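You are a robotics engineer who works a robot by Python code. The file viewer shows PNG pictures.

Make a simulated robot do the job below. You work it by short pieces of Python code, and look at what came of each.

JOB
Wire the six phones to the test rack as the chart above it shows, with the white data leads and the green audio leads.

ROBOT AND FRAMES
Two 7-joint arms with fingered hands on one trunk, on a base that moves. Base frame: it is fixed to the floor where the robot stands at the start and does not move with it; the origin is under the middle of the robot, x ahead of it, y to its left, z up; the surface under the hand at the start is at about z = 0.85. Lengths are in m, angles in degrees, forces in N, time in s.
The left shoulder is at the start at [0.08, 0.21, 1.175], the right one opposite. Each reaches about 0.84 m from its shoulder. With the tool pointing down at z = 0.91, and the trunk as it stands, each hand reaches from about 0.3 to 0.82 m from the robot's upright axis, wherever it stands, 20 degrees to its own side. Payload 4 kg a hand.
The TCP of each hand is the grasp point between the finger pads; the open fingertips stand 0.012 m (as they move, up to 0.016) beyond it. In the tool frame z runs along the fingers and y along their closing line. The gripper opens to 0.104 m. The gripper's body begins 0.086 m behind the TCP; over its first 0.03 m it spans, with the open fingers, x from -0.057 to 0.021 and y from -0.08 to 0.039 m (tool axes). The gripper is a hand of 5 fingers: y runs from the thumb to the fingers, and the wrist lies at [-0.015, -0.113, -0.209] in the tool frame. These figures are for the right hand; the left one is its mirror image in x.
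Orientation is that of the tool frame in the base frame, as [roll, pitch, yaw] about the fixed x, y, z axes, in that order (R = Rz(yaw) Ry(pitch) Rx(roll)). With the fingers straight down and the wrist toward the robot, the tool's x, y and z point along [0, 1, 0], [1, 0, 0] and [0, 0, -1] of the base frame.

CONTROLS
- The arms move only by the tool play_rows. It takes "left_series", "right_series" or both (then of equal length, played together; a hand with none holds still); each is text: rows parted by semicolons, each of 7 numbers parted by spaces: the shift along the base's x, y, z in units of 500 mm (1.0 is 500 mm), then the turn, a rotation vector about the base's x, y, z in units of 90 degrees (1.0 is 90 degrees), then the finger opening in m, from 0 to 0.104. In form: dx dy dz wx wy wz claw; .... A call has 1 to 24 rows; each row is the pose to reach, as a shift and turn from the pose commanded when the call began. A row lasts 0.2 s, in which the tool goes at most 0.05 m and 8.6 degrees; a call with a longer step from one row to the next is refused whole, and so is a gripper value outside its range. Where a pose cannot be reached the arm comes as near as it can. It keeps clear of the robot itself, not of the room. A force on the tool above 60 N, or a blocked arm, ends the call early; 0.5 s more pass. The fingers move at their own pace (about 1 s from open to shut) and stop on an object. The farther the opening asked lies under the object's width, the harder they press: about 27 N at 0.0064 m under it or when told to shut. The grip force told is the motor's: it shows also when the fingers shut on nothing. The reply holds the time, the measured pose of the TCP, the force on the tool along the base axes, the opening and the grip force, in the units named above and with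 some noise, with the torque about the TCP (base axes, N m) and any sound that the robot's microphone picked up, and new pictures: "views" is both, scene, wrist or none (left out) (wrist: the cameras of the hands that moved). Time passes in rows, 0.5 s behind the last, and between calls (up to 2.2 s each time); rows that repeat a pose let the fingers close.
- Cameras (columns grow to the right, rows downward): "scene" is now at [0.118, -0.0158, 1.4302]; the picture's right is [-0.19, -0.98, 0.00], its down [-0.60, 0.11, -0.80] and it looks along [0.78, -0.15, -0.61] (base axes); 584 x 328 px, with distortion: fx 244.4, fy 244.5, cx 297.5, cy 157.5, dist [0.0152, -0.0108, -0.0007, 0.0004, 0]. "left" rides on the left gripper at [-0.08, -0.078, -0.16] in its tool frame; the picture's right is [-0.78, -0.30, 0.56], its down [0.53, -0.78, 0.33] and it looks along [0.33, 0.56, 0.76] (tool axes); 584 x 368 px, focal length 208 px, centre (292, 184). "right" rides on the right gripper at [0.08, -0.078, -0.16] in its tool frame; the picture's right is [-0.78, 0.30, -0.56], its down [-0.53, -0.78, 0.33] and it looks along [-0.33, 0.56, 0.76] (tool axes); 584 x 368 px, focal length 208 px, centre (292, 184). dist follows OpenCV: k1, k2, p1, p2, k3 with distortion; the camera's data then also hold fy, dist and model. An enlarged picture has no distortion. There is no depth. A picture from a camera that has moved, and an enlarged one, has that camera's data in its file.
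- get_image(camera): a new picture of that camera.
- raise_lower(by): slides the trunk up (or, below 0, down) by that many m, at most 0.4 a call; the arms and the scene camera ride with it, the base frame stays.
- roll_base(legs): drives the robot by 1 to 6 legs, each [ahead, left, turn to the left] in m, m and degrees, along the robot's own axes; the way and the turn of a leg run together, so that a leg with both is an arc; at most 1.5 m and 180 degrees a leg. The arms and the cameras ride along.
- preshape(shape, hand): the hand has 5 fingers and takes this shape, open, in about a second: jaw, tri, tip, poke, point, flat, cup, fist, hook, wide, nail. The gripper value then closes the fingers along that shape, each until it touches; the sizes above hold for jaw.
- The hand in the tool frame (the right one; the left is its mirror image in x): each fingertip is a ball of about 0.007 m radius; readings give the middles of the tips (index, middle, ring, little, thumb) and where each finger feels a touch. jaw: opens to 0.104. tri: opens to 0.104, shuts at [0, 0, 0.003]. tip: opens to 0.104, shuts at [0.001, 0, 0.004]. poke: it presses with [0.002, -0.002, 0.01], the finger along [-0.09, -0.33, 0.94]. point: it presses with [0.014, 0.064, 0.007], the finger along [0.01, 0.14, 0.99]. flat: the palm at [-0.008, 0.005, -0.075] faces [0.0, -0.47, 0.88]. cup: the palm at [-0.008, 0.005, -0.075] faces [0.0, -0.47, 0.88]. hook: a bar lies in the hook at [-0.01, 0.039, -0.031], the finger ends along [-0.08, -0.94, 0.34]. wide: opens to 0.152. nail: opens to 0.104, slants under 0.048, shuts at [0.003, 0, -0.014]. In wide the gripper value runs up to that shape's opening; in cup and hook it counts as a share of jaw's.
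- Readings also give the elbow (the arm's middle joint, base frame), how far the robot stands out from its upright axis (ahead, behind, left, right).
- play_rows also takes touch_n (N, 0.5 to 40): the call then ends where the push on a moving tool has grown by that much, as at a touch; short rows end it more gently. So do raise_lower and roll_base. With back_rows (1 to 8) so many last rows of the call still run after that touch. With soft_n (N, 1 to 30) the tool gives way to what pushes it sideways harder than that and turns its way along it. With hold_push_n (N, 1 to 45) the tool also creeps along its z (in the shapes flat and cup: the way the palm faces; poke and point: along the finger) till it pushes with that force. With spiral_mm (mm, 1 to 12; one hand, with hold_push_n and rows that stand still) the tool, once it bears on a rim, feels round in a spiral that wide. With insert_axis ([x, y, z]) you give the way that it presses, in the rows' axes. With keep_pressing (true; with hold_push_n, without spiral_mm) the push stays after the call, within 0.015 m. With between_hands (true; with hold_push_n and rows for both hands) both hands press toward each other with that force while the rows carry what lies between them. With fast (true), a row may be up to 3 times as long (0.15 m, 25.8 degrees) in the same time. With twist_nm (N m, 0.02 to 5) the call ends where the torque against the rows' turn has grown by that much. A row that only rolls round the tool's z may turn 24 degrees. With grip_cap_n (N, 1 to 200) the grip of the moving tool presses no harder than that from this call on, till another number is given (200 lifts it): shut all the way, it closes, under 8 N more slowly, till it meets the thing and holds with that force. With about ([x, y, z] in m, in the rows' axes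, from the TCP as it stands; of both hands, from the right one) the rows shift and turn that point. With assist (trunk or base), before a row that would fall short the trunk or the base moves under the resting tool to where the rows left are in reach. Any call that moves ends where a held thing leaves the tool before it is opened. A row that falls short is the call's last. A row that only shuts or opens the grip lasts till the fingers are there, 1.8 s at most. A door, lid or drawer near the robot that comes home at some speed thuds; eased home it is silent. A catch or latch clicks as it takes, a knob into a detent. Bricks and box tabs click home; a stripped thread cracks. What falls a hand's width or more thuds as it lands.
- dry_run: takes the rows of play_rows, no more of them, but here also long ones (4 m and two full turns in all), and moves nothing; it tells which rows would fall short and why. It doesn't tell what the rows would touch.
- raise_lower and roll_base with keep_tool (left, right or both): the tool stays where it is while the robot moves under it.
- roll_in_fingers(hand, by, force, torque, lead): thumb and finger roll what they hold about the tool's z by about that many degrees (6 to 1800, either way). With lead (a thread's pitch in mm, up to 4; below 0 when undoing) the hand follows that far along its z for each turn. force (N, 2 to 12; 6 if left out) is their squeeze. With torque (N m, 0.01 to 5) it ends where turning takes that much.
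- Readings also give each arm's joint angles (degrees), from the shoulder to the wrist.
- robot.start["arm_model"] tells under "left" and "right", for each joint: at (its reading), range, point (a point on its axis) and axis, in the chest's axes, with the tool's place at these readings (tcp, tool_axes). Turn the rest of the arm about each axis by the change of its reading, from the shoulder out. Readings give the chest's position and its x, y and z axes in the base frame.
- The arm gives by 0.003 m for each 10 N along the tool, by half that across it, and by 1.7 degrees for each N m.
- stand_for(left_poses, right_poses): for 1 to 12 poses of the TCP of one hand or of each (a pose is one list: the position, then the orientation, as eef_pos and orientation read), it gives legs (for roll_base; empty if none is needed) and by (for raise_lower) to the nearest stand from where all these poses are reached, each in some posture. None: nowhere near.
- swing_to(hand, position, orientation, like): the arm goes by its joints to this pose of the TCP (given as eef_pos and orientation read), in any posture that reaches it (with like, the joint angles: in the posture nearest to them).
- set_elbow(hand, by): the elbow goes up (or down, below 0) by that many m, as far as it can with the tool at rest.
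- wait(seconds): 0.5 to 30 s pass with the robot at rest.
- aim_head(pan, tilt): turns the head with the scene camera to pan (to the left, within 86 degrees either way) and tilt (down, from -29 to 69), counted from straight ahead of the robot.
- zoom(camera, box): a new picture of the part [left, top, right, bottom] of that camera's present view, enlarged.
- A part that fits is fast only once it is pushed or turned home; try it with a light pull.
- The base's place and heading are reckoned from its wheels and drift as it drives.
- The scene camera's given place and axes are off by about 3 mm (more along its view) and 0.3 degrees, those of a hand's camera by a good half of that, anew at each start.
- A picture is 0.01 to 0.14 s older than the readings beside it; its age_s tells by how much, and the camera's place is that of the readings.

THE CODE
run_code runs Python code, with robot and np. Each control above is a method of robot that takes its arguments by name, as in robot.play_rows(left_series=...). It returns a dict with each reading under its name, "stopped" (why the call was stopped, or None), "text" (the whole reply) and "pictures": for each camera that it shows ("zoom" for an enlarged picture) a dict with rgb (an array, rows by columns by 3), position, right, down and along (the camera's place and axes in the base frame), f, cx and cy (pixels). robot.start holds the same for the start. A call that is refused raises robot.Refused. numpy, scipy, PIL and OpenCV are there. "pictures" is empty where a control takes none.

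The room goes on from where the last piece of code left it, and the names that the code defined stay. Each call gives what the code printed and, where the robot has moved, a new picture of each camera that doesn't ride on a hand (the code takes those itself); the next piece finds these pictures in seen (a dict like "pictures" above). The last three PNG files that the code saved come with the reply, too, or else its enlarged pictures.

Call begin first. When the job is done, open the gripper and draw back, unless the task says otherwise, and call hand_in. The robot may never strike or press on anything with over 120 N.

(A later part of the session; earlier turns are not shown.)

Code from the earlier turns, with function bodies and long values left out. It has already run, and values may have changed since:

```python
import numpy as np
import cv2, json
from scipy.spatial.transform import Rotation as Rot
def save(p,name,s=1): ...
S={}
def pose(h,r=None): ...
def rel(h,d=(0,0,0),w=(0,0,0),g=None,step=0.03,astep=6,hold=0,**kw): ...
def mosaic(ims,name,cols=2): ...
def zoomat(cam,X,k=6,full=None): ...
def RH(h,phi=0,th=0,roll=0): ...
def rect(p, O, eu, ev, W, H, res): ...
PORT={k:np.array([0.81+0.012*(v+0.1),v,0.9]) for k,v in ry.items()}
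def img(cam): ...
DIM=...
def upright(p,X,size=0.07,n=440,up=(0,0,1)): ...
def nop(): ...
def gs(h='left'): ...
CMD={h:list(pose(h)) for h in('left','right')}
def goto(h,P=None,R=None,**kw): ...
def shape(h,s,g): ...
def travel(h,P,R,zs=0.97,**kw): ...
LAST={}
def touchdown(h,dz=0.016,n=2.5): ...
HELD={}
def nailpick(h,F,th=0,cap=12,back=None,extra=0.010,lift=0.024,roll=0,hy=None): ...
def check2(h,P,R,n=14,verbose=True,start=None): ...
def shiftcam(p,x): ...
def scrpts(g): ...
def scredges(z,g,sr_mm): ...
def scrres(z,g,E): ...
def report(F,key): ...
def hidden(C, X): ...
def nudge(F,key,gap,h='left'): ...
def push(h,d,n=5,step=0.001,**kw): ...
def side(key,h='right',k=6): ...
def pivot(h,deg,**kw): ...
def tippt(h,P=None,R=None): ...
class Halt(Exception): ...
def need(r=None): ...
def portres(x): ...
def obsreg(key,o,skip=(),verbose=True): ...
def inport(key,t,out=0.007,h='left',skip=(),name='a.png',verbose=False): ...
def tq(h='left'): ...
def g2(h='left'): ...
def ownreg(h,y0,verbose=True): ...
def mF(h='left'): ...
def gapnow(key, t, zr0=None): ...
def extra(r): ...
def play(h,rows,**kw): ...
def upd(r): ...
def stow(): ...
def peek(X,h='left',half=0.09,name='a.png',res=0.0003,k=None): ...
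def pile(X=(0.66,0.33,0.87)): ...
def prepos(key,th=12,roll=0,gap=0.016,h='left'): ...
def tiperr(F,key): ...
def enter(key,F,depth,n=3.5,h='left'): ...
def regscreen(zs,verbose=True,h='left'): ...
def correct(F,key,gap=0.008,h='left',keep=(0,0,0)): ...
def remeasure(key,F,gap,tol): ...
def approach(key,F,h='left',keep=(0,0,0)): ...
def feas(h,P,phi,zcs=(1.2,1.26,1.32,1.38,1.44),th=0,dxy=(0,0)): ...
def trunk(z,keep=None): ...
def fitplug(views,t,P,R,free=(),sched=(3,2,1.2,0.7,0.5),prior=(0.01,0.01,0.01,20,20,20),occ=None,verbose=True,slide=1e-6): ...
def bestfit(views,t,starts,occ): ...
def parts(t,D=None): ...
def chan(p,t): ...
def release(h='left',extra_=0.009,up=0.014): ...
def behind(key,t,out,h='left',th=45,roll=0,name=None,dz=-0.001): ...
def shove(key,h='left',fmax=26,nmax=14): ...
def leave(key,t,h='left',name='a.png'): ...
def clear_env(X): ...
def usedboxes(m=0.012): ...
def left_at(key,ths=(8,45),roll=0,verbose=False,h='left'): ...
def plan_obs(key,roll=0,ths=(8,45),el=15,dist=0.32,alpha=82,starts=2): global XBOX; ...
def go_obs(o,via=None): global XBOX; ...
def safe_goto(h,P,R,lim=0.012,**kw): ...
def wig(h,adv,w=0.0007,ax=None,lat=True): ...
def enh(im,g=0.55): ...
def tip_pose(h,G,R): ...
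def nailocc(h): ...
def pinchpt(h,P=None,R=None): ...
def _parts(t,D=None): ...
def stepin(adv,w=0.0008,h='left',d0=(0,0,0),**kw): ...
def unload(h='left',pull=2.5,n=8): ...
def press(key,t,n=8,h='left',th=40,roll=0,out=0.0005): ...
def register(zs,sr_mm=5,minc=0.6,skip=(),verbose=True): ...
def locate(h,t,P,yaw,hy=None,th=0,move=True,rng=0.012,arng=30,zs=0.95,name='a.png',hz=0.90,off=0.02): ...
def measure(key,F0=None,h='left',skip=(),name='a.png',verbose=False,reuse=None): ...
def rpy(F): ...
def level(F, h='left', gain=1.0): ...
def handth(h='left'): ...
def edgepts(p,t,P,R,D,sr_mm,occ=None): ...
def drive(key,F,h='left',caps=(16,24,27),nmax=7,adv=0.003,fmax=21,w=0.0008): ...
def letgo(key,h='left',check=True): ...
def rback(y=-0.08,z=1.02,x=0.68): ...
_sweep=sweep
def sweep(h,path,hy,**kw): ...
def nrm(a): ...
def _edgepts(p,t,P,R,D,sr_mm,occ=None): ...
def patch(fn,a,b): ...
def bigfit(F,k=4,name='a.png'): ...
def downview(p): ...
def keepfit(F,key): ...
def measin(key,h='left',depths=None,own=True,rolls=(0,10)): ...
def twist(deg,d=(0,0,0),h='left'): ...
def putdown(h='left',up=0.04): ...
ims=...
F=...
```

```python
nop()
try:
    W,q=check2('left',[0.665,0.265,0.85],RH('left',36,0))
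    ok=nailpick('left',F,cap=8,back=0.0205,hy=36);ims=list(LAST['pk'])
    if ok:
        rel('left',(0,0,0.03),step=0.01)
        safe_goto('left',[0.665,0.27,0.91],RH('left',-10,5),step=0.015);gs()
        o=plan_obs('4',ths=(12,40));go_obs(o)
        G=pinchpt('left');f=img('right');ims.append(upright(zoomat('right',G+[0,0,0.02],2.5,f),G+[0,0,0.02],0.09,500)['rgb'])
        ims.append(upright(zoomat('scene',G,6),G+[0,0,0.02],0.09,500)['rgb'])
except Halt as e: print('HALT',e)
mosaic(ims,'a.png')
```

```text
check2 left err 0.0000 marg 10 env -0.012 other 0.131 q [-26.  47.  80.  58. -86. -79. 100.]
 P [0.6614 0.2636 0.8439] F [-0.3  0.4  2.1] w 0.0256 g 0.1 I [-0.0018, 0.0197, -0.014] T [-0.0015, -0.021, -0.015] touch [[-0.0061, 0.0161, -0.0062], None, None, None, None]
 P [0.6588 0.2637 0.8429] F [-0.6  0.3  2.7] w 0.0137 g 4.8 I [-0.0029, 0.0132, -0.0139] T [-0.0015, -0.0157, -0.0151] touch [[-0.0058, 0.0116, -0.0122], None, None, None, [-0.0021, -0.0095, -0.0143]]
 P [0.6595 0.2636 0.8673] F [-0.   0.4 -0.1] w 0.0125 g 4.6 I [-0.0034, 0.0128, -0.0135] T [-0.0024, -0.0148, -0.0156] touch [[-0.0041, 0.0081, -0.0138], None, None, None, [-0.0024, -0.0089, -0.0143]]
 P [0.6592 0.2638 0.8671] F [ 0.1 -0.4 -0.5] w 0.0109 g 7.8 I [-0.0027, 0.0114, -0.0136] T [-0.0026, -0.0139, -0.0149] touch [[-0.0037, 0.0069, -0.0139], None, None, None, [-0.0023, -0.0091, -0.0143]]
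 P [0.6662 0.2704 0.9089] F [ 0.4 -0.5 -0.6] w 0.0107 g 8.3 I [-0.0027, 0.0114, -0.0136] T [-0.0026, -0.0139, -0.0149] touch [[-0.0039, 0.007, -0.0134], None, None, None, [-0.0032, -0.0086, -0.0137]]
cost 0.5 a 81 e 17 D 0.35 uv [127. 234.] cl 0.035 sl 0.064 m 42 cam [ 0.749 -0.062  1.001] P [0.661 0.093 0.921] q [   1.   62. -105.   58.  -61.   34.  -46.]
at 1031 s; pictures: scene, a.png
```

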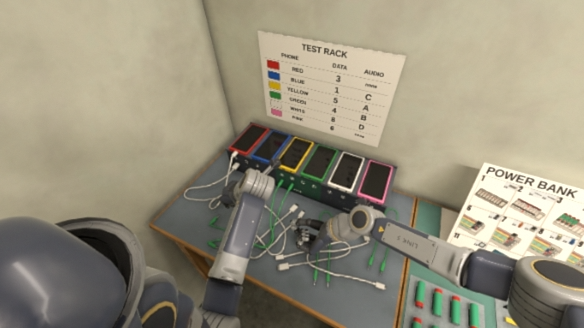

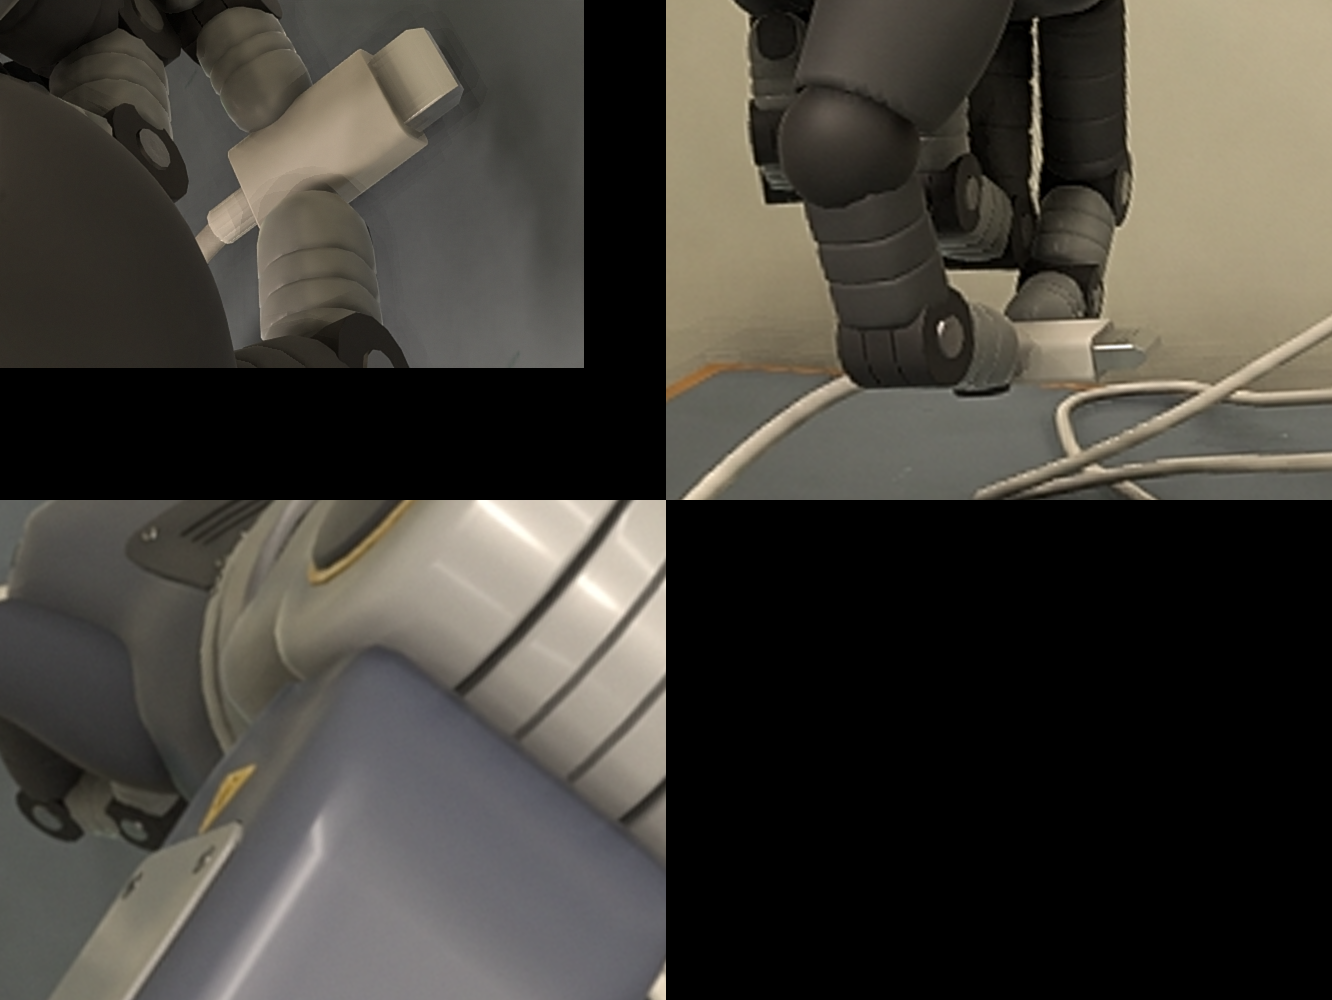

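```python
nop()
safe_goto('left',[0.665,0.25,0.91],RH('left',-50,0),step=0.015);gs()
Pm,Rm=pose('left');G=pinchpt('left');f=img('right');z=zoomat('right',G+[0,0,0.02],3,f)
# rectify on the plane of the fingers' front side (tool x = -0.010)
org=Pm+Rm@[-0.010,-0.07,-0.08];im=rect(z,org,Rm[:,1],Rm[:,2],1120,720,0.000125);im=enh(im,0.6).copy()
for y in range(-70,71,10):
    for zz in range(-80,11,10):
        cv2.drawMarker(im,((y+70)*8,(zz+80)*8),(255,255,0),cv2.MARKER_CROSS,6,1)
    cv2.putText(im,str(y),((y+70)*8-8,14),0,0.45,(255,0,0))
for zz in range(-80,11,10): cv2.putText(im,str(zz),(2,(zz+80)*8+4),0,0.45,(255,0,0))
save(im,'a.png');print(Rm.T@(z['position']-Pm))
```

```text
P [0.6665 0.2503 0.9082] F [-0.6  0.6 -0.7] w 0.0104 g 7.3 I [-0.0032, 0.0111, -0.014] T [-0.0026, -0.0148, -0.0143] touch [[-0.0029, 0.0066, -0.0119], None, None, None, [-0.0022, -0.0083, -0.0122]]
[-0.2884 -0.138  -0.0878]
at 1033 s; pictures: scene, a.png
```

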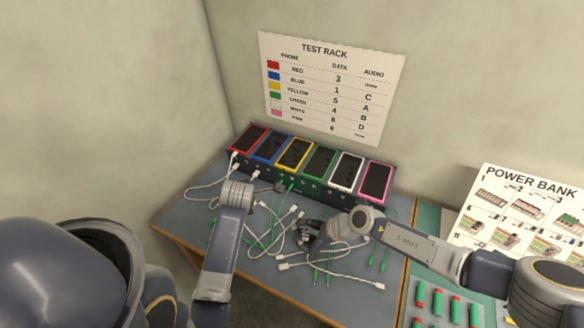

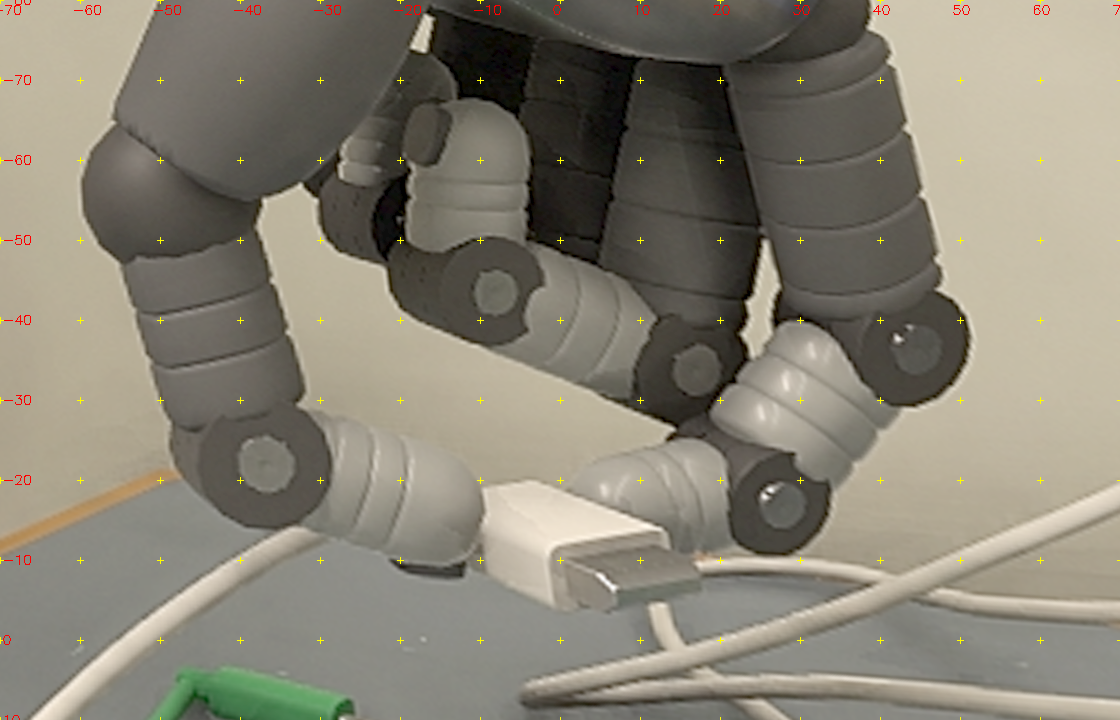

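```python
nop()
try:
    safe_goto('left',[0.69,0.262,0.905],RH('left',-3,10),step=0.015);gs()
    prepos('4',13,0,gap=0.02);gs()
    F=measure('4',name=None,verbose=True)
except Halt as e: print('HALT',e)
mosaic(LAST['fit'],'a.png')
```

```text
P [0.6917 0.261  0.9043] F [-0.1  0.4 -1.4] w 0.0104 g 7.8 I [-0.0032, 0.0111, -0.014] T [-0.0026, -0.0148, -0.0143] touch [[-0.0028, 0.0062, -0.012], None, None, None, [-0.0027, -0.0099, -0.0124]]
 P [0.764  0.2645 0.8865] F [ 0.1 -0.2 -0.1] w 0.01 g 8.0 I [-0.0032, 0.0111, -0.014] T [-0.0026, -0.0148, -0.0143] touch [[-0.0003, 0.0065, -0.0108], None, None, None, [-0.0007, -0.0086, -0.0088]]
reg [ 1.5 -0.6  0.5  0.4  0.5 -0.4] C:0.02 greenC:0.03
regscreen [-0.5 -3.2 -0.5  2.3  0.   1.4] [14, 12, 64, 84] [169, 169, 168]
  fit re 0 n [60, 78] [117, 117, 117] in 0.93 sl 0.7 pinch [-19.9  -1.8  -0.4]  tip-port mm [-20.68   0.8    1.87] rpy [16.6 -5.7  5.8]
at 1037 s; pictures: scene, a.png
```

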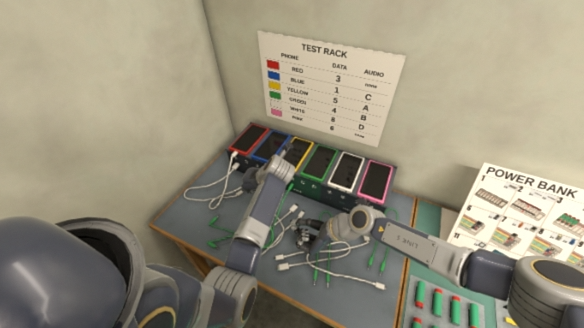

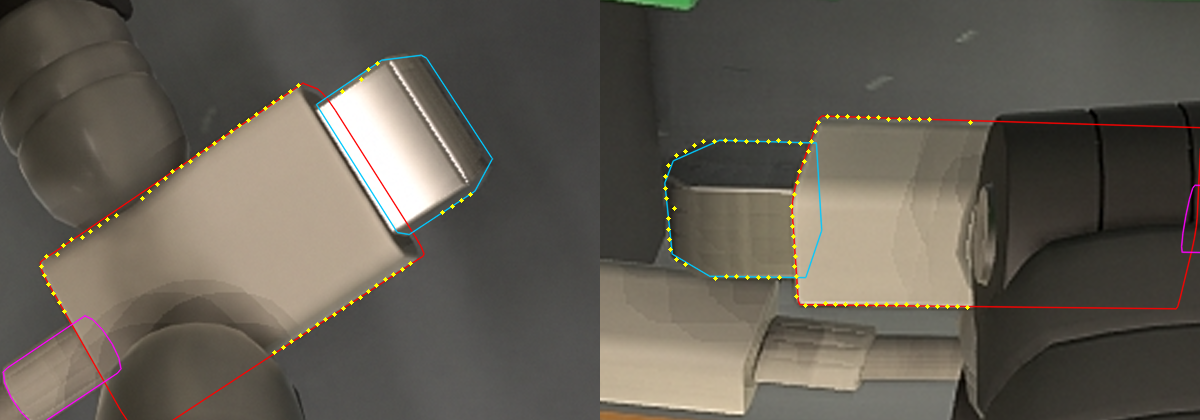

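```python
nop()
try:
    correct(F,'4',0.008,keep=(6,-3,8));need();F=measure('4',F,name=None,verbose=True);gs()
except Halt as e: print('HALT',e)
X=PORT['4']+[-0.025,0.01,0.01]
mosaic(LAST['fit']+[upright(zoomat('right',X,4),X,0.08,420),zoomat('left',PORT['4']+[-0.03,0.03,0],3.5)],'a.png');print(Rot.from_matrix(CMD['left'][1]@RH('left',0,0).T).as_euler('xyz',degrees=True))
```

```text
reg [ 1.5 -0.8  0.5  0.3  0.4 -0.5] C:0.02 greenC:0.02
regscreen [-0.4 -3.4  0.1  1.3  1.2  0.7] [4, 11, 37, 61] [109, 107, 107]
  fit re 1 n [61, 77] [113, 112, 72] in 0.96 sl 0.8 pinch [-19.7  -1.2  -0.7]  tip-port mm [-8.09  1.32 -0.98] rpy [ 6.8 -2.   8.5]
 P [0.7765 0.2624 0.885 ] F [ 0.6 -0.8 -0.4] w 0.01 g 7.8 I [-0.0032, 0.0111, -0.014] T [-0.0026, -0.0148, -0.0143] touch [[-0.0016, 0.0057, -0.011], None, None, None, [-0.0011, -0.0085, -0.0088]]
[-10.98   -11.2566   3.1213]
at 1038 s; pictures: scene, a.png
```

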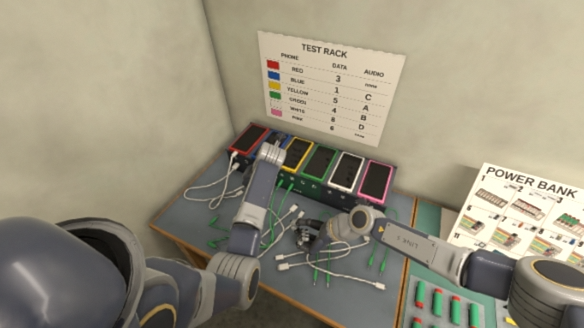

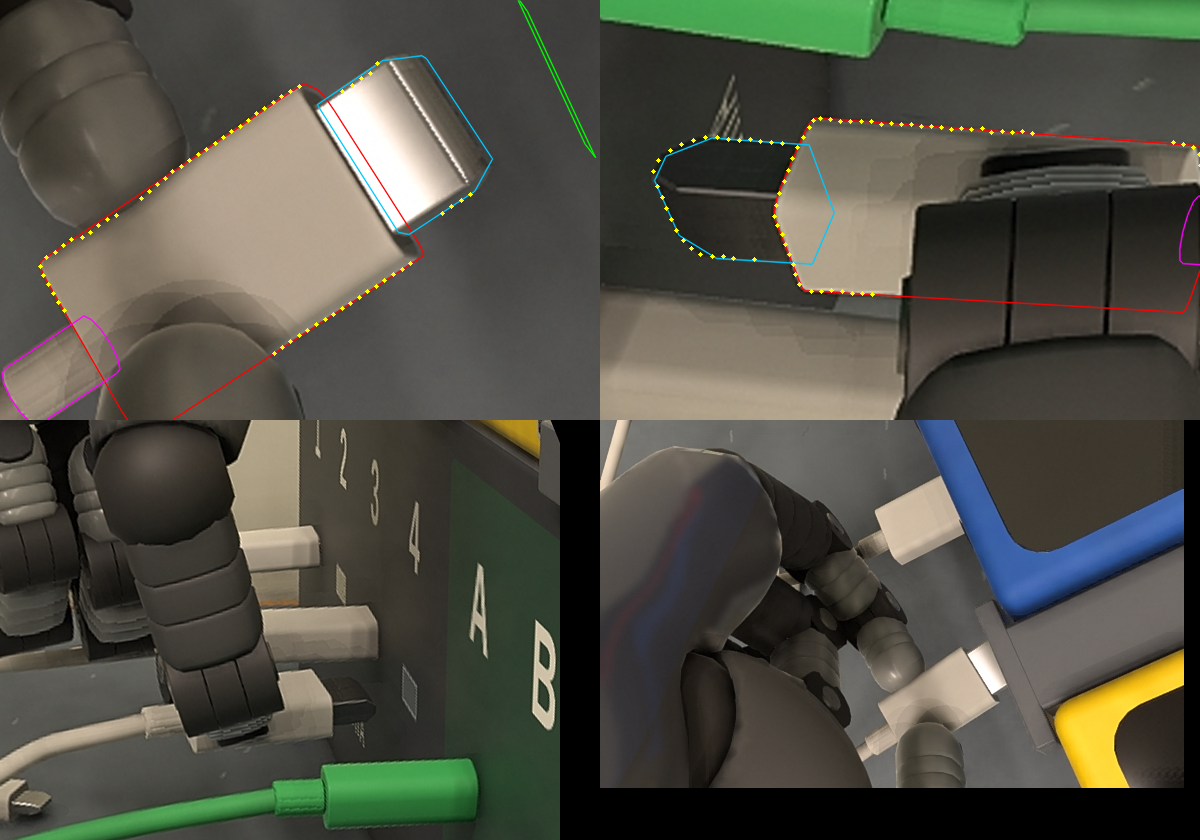

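```python
nop()
try:
    nudge(F,'4',0.0025);need();F=remeasure('4',F,0.0025,0.002);g2()
except Halt as e: print('HALT',e)
mosaic(LAST['fit']+[side('4'),zoomat('left',PORT['4']+[-0.025,0.03,0],5)],'a.png')
```

```text
reg [ 1.5 -0.7  0.4  0.2  0.4 -0.5] C:0.02 greenC:0.02
  fit re 1 n [61, 85] [110, 110, 69] in 0.86 sl 0.6 pinch [-20.7  -1.3  -1.2]  tip-port mm [-2.53  0.11 -0.45] rpy [ 6.1 -0.5  8.8]
 P [0.7812 0.261  0.8868] F [-0.2 -0.3  0.4] T [-0.02 -0.02 -0.03] w 0.0098 g 7.9 tI [-0.0023, 0.0058, -0.01] tT [0.0003, -0.0085, -0.008]
at 1039 s; pictures: scene, a.png
```

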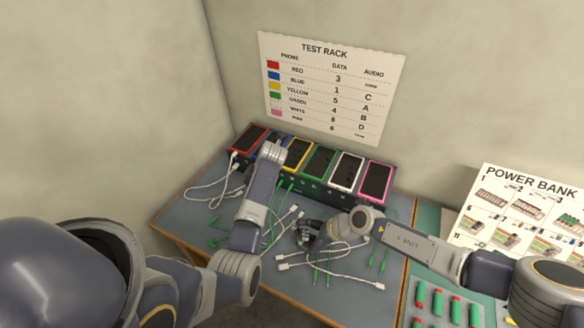

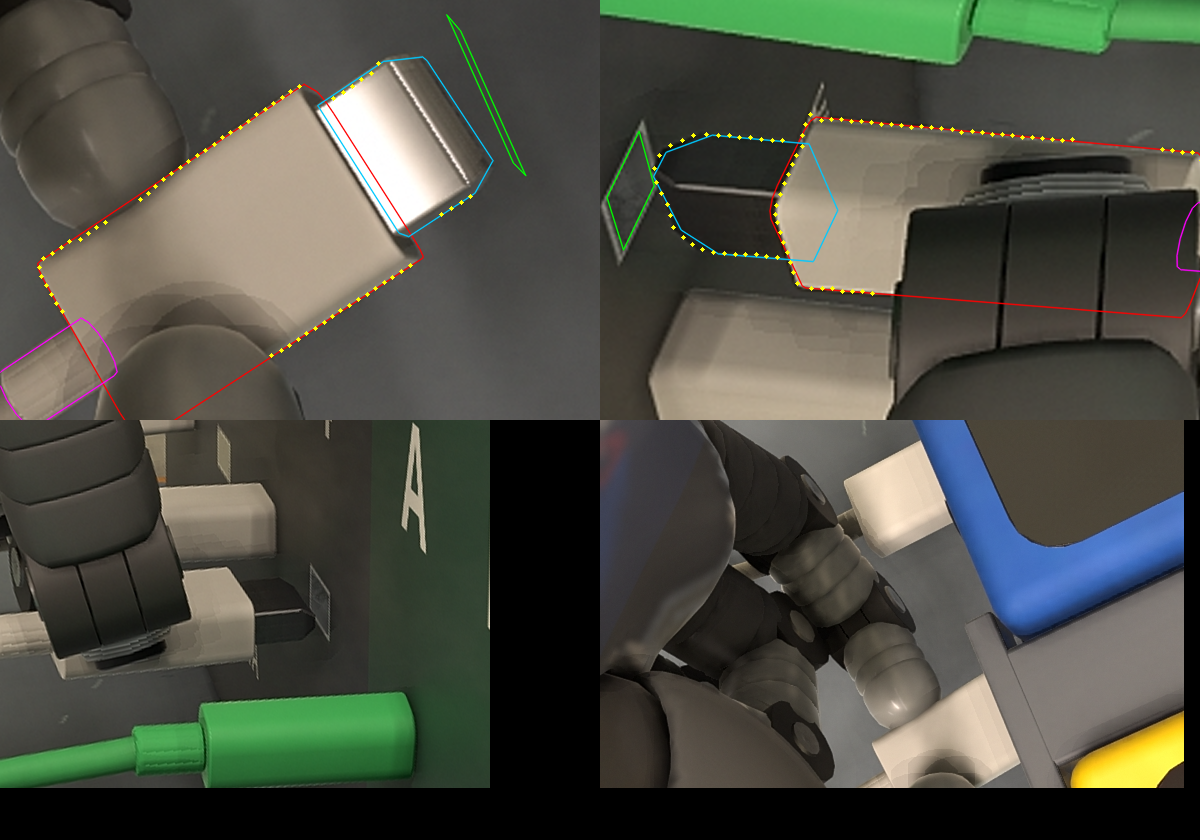

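```python
nop()
r=enter('4',F,0.006,n=3.5);g2()
r=stepin(0.002,w=0.0006,grip_cap_n=12)
F=measin('4');gs()
mosaic(LAST['fit']+[side('4'),zoomat('left',PORT['4']+[-0.025,0.03,0],5)],'a.png')
```

```text
push stopped in row 7 (left hand): the force on the tool changed  [] P [0.7848 0.2615 0.8881] F [-2.9  1.2  0.2] w 0.0095 g 8.0 I [-0.0032, 0.0111, -0.014] T [-0.0029, -0.0138, -0.0153] touch [[-0.0015, 0.0075, -0.0115], None, None, None, [0.0007, -0.008, -0.0092]]
 P [0.7848 0.2615 0.8881] F [-2.9  1.2  0.2] T [0.03 0.02 0.04] w 0.0095 g 8.0 tI [-0.0015, 0.0075, -0.0115] tT [0.0007, -0.008, -0.0092] 
  F [-3.5  0.9  0.4] g 11.9 T [-0.004, -0.0129, -0.0152]  
reg [ 1.5 -0.5  0.4  0.4  0.4 -0.4] C:0.02 greenC:0.03
  in n [4, 66] [63, 62, 62] sl -0.7 pinch [-20.3  -4.9   2.3]  tip-port mm [ 2.42  3.36 -0.77] rpy [ 5.9 -0.5  7.6]
 P [0.7862 0.261  0.8878] F [-3.5  0.9  0.4] w 0.0093 g 11.9 I [-0.0032, 0.0111, -0.014] T [-0.004, -0.0129, -0.0152] touch [[-0.0024, 0.0059, -0.0111], None, None, None, [-0.0011, -0.0083, -0.01]]
at 1043 s; pictures: scene, a.png
```

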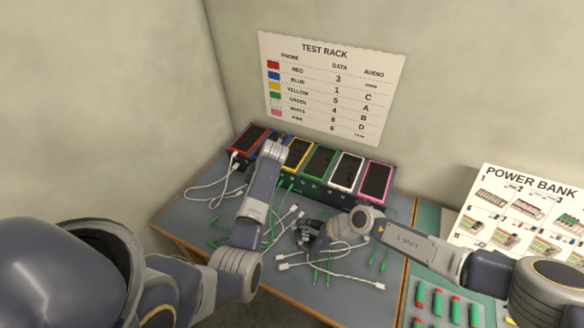

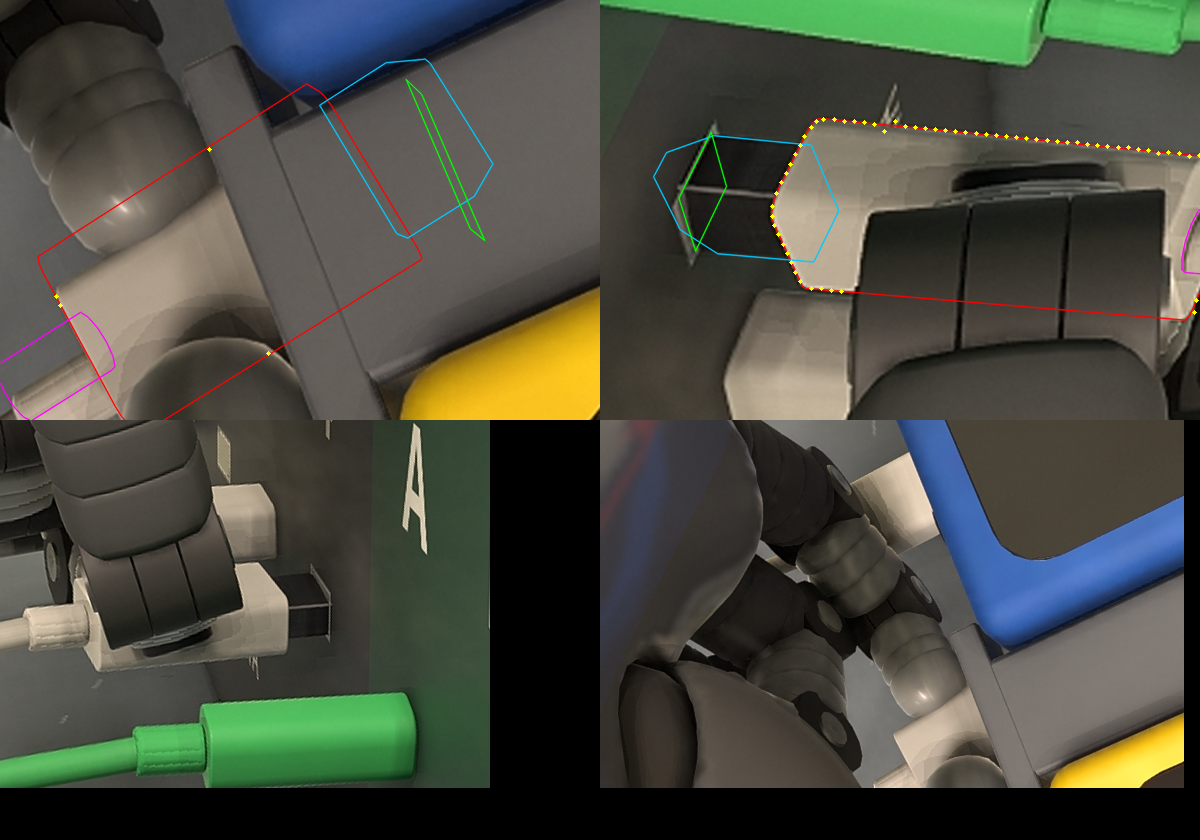

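```python
nop()
r=stepin(0.0025,w=0.0006,grip_cap_n=20,d0=(0,0.001,0))
r=stepin(0.0025,w=0.0006,grip_cap_n=26,d0=(0,0.0007,0));g2()
F=measin('4');gs()
mosaic(LAST['fit']+[side('4'),zoomat('left',PORT['4']+[-0.025,0.03,0],5)],'a.png')
```

```text
F [-6.3  0.9  0.4] g 19.7 T [-0.002, -0.0127, -0.0146]  
  F [-8.6  1.6  0.4] g 26.1 T [-0.002, -0.0127, -0.0146]  
 P [0.7899 0.2625 0.8864] F [-8.6  1.6  0.4] T [-0.01 -0.09  0.12] w 0.0079 g 26.1 tI [-0.0027, 0.0063, -0.0111] tT [-0.0003, -0.0083, -0.0088] 
reg [ 2.1  0.1  0.4  0.8  0.3 -0.5] C:0.03 greenC:0.04
  in n [19, 55] [56, 53, 53] sl 0.6 pinch [-17.6  -0.9  -1. ]  tip-port mm [ 2.36 -2.39  1.18] rpy [ 6.6 -3.  -0.6]
 P [0.7899 0.2625 0.8864] F [-8.6  1.6  0.4] w 0.0079 g 26.1 I [-0.0032, 0.0106, -0.0128] T [-0.002, -0.0127, -0.0146] touch [[-0.0027, 0.0063, -0.0111], None, None, None, [-0.0003, -0.0083, -0.0088]]
at 1048 s; pictures: scene, a.png
```

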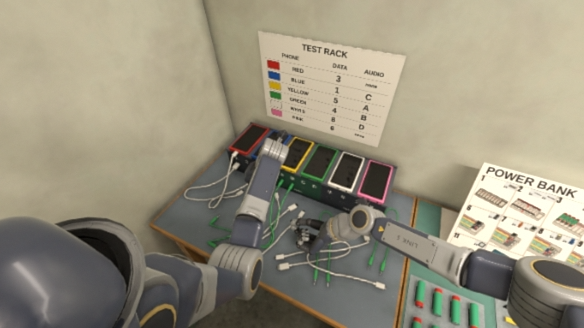

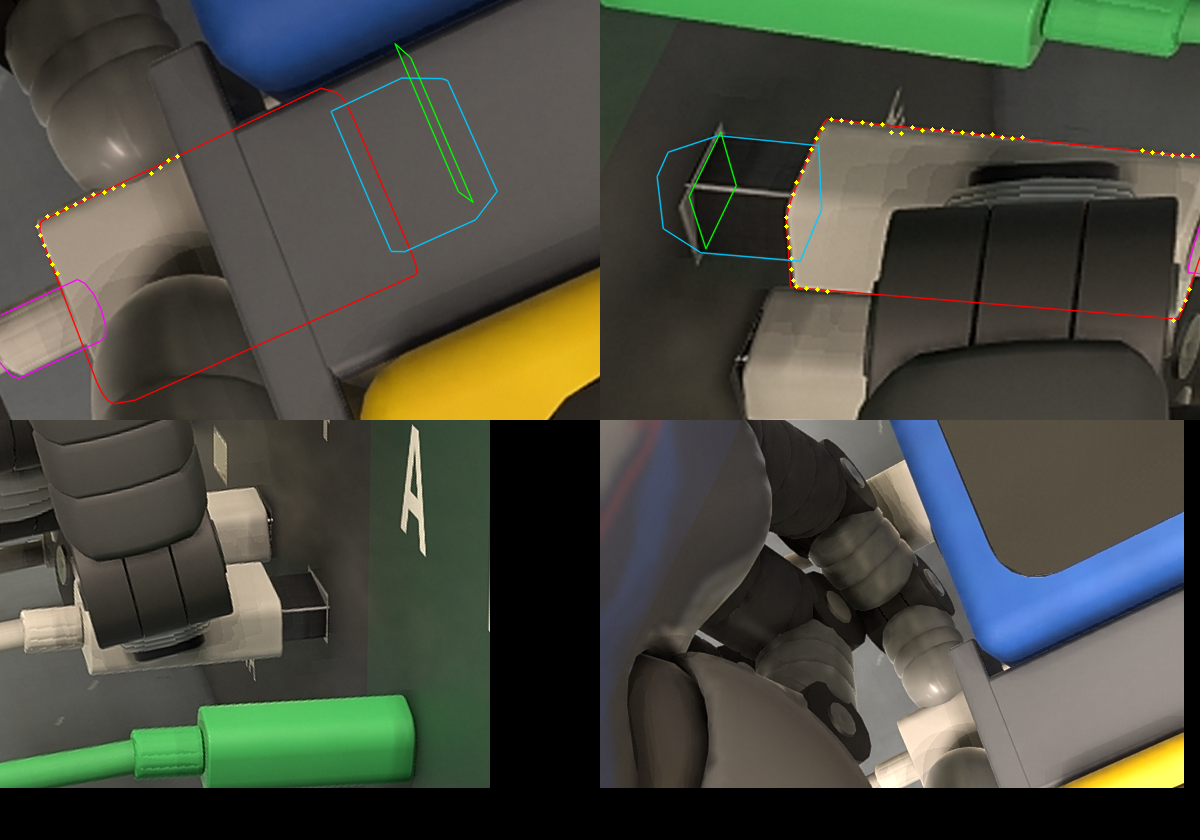

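```python
nop()
r=twist(-2.5,(0,-0.0012,0.0006))
ims=[]
for i in range(2):
    r=stepin(0.0025,w=0.0008,grip_cap_n=27);g2();ims.append(side('4'))
    if r.get('heard'): break
F=measin('4');gs()
mosaic(LAST['fit']+ims,'a.png')
```

```text
twist F [-9.2  2.2  0.4] 
  F [-14.9   1.4   1.6] g 27.5 T [-0.0022, -0.0123, -0.0147]  
 P [0.7892 0.2614 0.8866] F [-14.9   1.4   1.6] T [ 0.01 -0.15  0.09] w 0.0075 g 27.5 tI [-0.0034, 0.0063, -0.0105] tT [-0.0011, -0.0075, -0.0097] 
  F [-17.2   2.3   3.8] g 26.5 T [-0.0006, -0.0119, -0.015]  
 P [0.79   0.2627 0.8876] F [-17.2   2.3   3.8] T [ 0.02 -0.16  0.13] w 0.007 g 26.5 tI [-0.0015, 0.0075, -0.0109] tT [-0.001, -0.008, -0.0105] 
reg [ 1.4  0.4  0.   0.8  0.6 -0.2] C:0.04 greenC:0.04
  in n [16, 55] [61, 60, 45] sl 0.8 pinch [-18.4  -3.   -0.6]  tip-port mm [ 2.58 -1.21  0.75] rpy [ 4.7 -2.1 -0.1]
 P [0.79   0.2627 0.8876] F [-17.2   2.3   3.8] w 0.007 g 26.5 I [-0.0029, 0.0109, -0.0127] T [-0.0006, -0.0119, -0.015] touch [[-0.0015, 0.0075, -0.0109], None, None, None, [-0.001, -0.008, -0.0105]]
at 1052 s; pictures: scene, a.png
```

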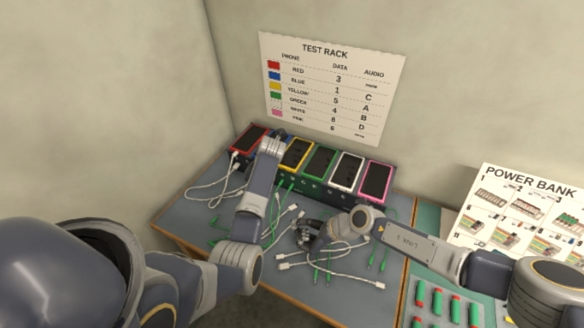

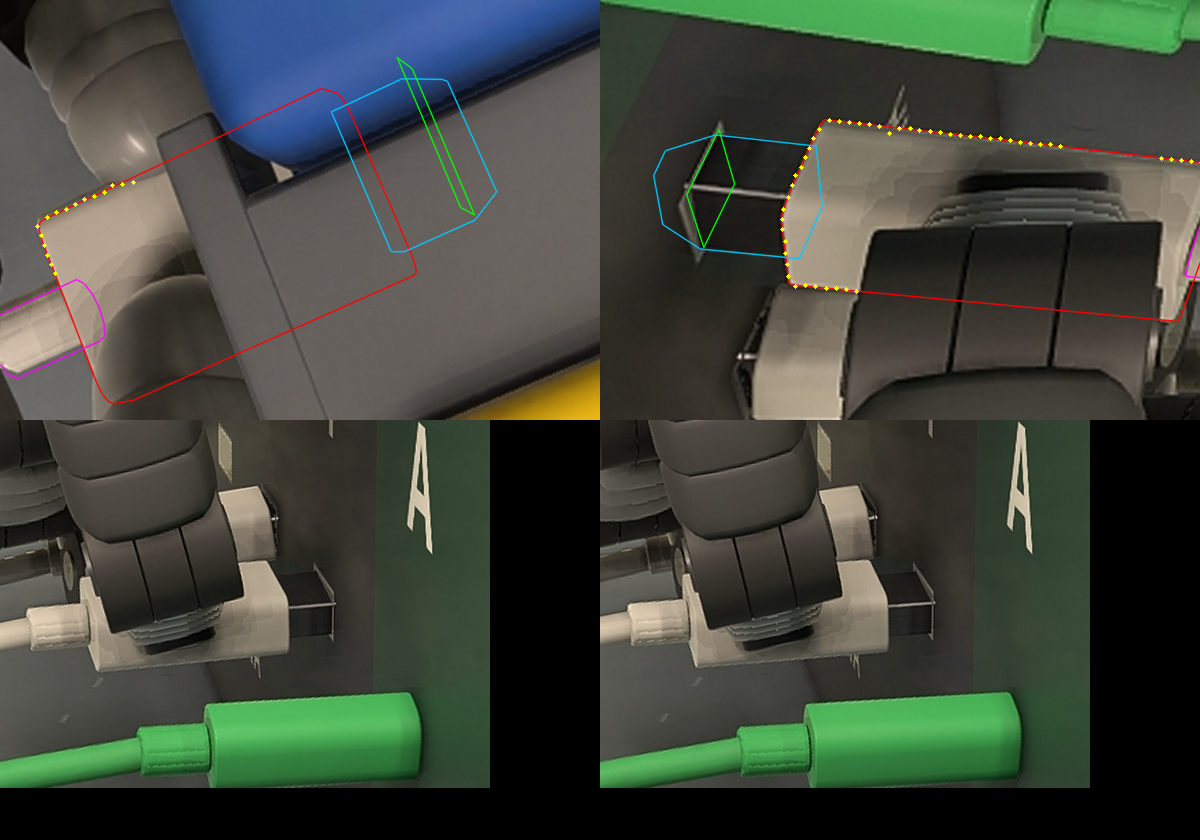

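```python
nop()
r=stepin(-0.005,w=0.0,d0=(0,0,0.0005));r=stepin(-0.002,w=0.0,grip_cap_n=12);gs()
ims=[side('4')]
r=twist(7);gs();ims.append(side('4'))
F=measin('4');print(Rot.from_matrix(CMD['left'][1]@RH('left',0,0).T).as_euler('xyz',degrees=True))
mosaic(LAST['fit']+ims,'a.png')
```

```text
F [-6.1  3.   1. ] g 27.4 T [-0.0012, -0.0127, -0.0154]  
  F [-5.3  2.1  0.8] g 11.9 T [-0.0017, -0.0128, -0.0152]  
 P [0.7899 0.2633 0.8881] F [-5.3  2.1  0.8] w 0.0078 g 11.9 I [-0.0029, 0.0109, -0.0127] T [-0.0017, -0.0128, -0.0152] touch [[-0.0034, 0.0076, -0.0112], None, None, None, [-0.0013, -0.0076, -0.0097]]
  twist F [-4.5  2.5  0.6] 
 P [0.7898 0.2637 0.8883] F [-4.5  2.5  0.6] w 0.008 g 12.0 I [-0.0029, 0.0109, -0.0127] T [-0.0023, -0.0126, -0.0149] touch [[-0.0025, 0.007, -0.0121], None, None, None, [-0.001, -0.0078, -0.0094]]
reg [ 1.6 -0.1 -0.6  0.9  1.8  0.1] C:0.07 greenC:0.08
  in n [7, 52] [53, 52, 52] sl -0.9 pinch [-16.6  -5.1   0.1]  tip-port mm [ 3.    3.56 -0.99] rpy [8.3 0.7 4.3]
[ -6.4155 -11.6711   2.3827]
at 1056 s; pictures: scene, a.png
```

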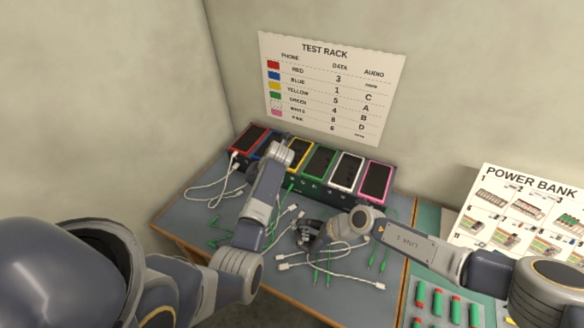

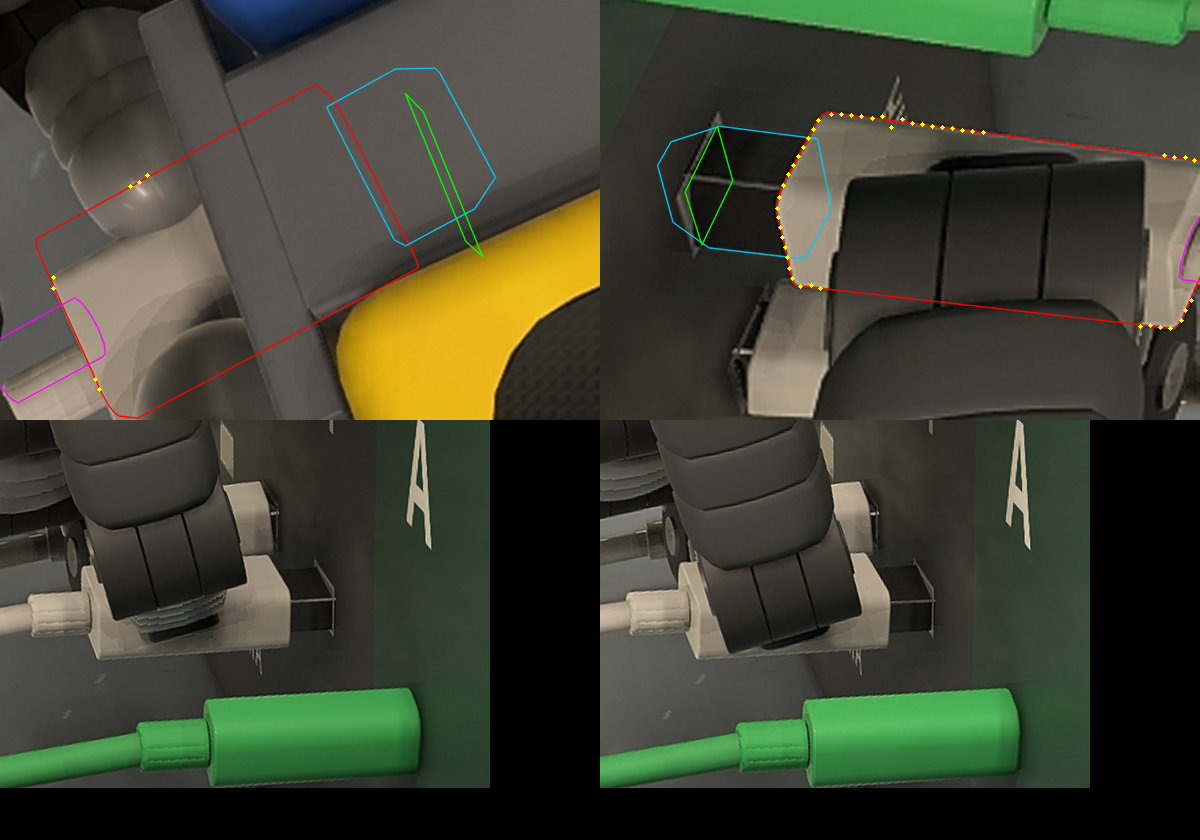

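```python
nop()
rel('left',g=0,hold=1,grip_cap_n=7)
r=twist(6,(0,0.0008,0));r=twist(6,(0.0005,0.0005,0));gs()
r=stepin(0.0005,w=0.0008);gs()
F=measin('4');print(Rot.from_matrix(CMD['left'][1]@RH('left',0,0).T).as_euler('xyz',degrees=True))
mosaic(LAST['fit']+[side('4'),zoomat('left',PORT['4']+[-0.025,0.03,0],5)],'a.png')
```

```text
twist F [-4.4  1.9  0.6] 
  twist F [-5.   1.3  0.3] 
 P [0.7898 0.2645 0.8889] F [-5.   1.3  0.3] w 0.0085 g 6.7 I [-0.004, 0.0123, -0.013] T [-0.0026, -0.0139, -0.0152] touch [[-0.0029, 0.0065, -0.0101], None, None, None, [0.0002, -0.0081, -0.0102]]
  F [-3.4  1.   0.9] g 6.8 T [-0.0017, -0.0137, -0.0151]  
 P [0.7902 0.265  0.8891] F [-3.4  1.   0.9] w 0.0083 g 6.8 I [-0.0029, 0.0113, -0.0125] T [-0.0017, -0.0137, -0.0151] touch [[-0.0011, 0.0072, -0.0088], None, None, None, [-0.0004, -0.0085, -0.01]]
reg [ 1.6 -0.1 -0.6  0.8  1.7  0. ] C:0.07 greenC:0.08
  in n [7, 40] [42, 42, 27] sl -0.6 pinch [-16.4  -5.4   1. ]  tip-port mm [ 2.56  1.98 -0.57] rpy [10.9 -1.3  2. ]
[  5.8413 -12.0346  -0.144 ]
at 1060 s; pictures: scene, a.png
```

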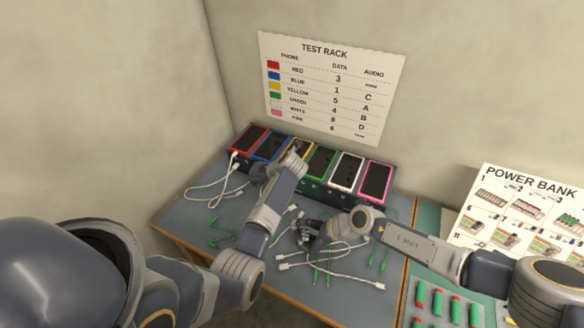

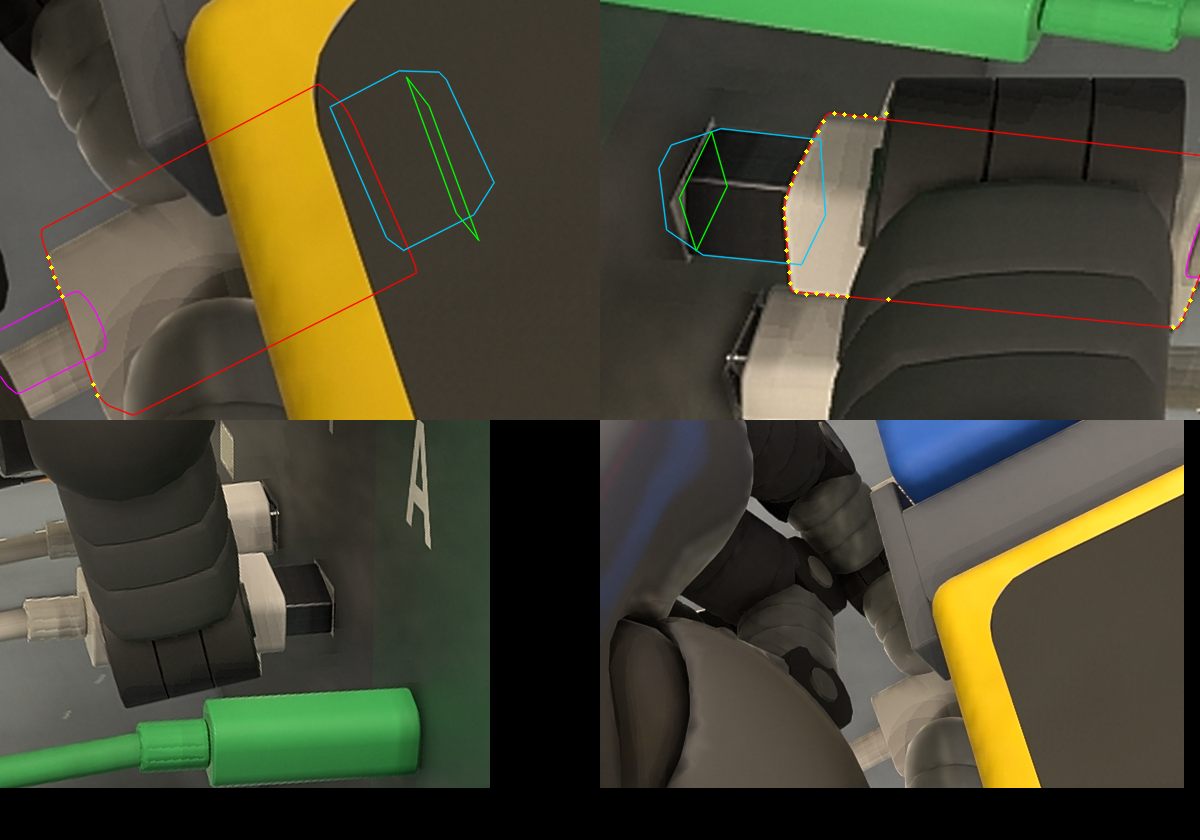

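```python
nop()
r=twist(-8,(0.0005,0.0003,0));gs()
r=stepin(0.002,w=0.0007,grip_cap_n=14);gs()
F=measin('4')
mosaic(LAST['fit']+[side('4'),zoomat('left',PORT['4']+[-0.025,0.03,0],5)],'a.png')
```

```text
twist F [-3.6  0.8  0.2] 
 P [0.7921 0.266  0.8886] F [-3.6  0.8  0.2] w 0.0082 g 7.1 I [-0.0029, 0.0113, -0.0125] T [-0.0017, -0.0137, -0.0151] touch [[0.0003, 0.0062, -0.0089], None, None, None, [0.0012, -0.0084, -0.0104]]
  F [-5.7  1.4  0.8] g 13.8 T [-0.0007, -0.0135, -0.0153]  
 P [0.7932 0.2657 0.8878] F [-5.7  1.4  0.8] w 0.0083 g 13.8 I [-0.0029, 0.0113, -0.0125] T [-0.0007, -0.0135, -0.0153] touch [[0.0002, 0.0051, -0.009], None, None, None, [-0.0009, -0.0085, -0.01]]
reg [ 1.6 -0.3 -0.7  0.7  1.7 -0. ] C:0.06 greenC:0.07
  in n [21, 39] [44, 43, 41] sl 0.3 pinch [-12.7  -1.3  -0.7]  tip-port mm [ 2.29 -0.69  0.02] rpy [ 8.1 -2.1 -0.1]
at 1063 s; pictures: scene, a.png
```

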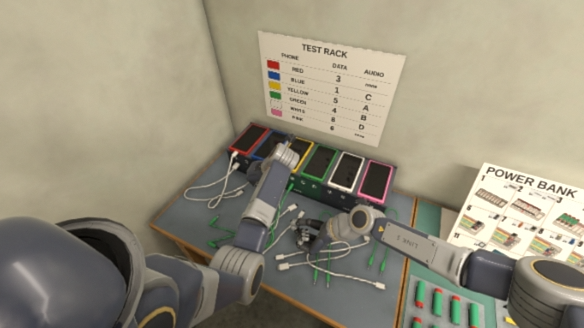

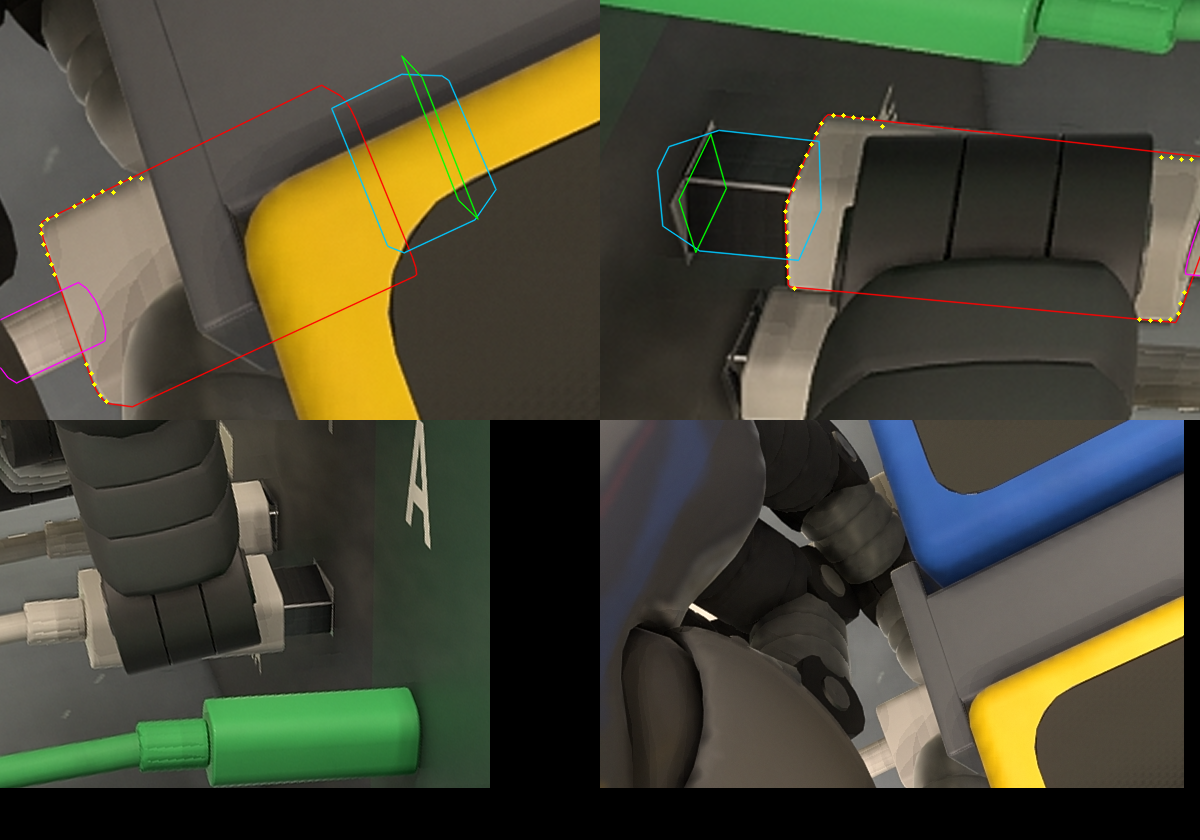

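```python
nop()
rel('left',g=0,hold=1,grip_cap_n=22)
r=twist(-5,(0.0005,0,0));gs()
r=stepin(0.003,w=0.0007,grip_cap_n=27);g2()
F=measin('4')
mosaic(LAST['fit']+[side('4'),zoomat('left',PORT['4']+[-0.025,0.03,0],5)],'a.png')
```

```text
twist F [-6.6  2.  -0.1] 
 P [0.7927 0.2643 0.8877] F [-6.6  2.  -0.1] w 0.0077 g 22.2 I [-0.0029, 0.0113, -0.0125] T [-0.0007, -0.0135, -0.0153] touch [[0.0001, 0.0058, -0.0087], None, None, None, [-0.0002, -0.0088, -0.0109]]
  F [-10.1   1.9  -0.1] g 26.6 T [-0.0007, -0.0135, -0.0153]  
 P [0.7939 0.2643 0.8872] F [-10.1   1.9  -0.1] T [-0.11 -0.1   0.  ] w 0.0071 g 26.6 tI [-0.0017, 0.0058, -0.0099] tT [-0.0015, -0.0072, -0.01] 
reg [ 1.6 -0.3 -0.6  0.8  1.7 -0. ] C:0.07 greenC:0.07
  in n [18, 51] [57, 53, 51] sl 0.5 pinch [-13.8  -2.2  -0.6]  tip-port mm [ 2.34 -1.26  0.31] rpy [ 7.7 -2.5 -0.6]
at 1066 s; pictures: scene, a.png
```

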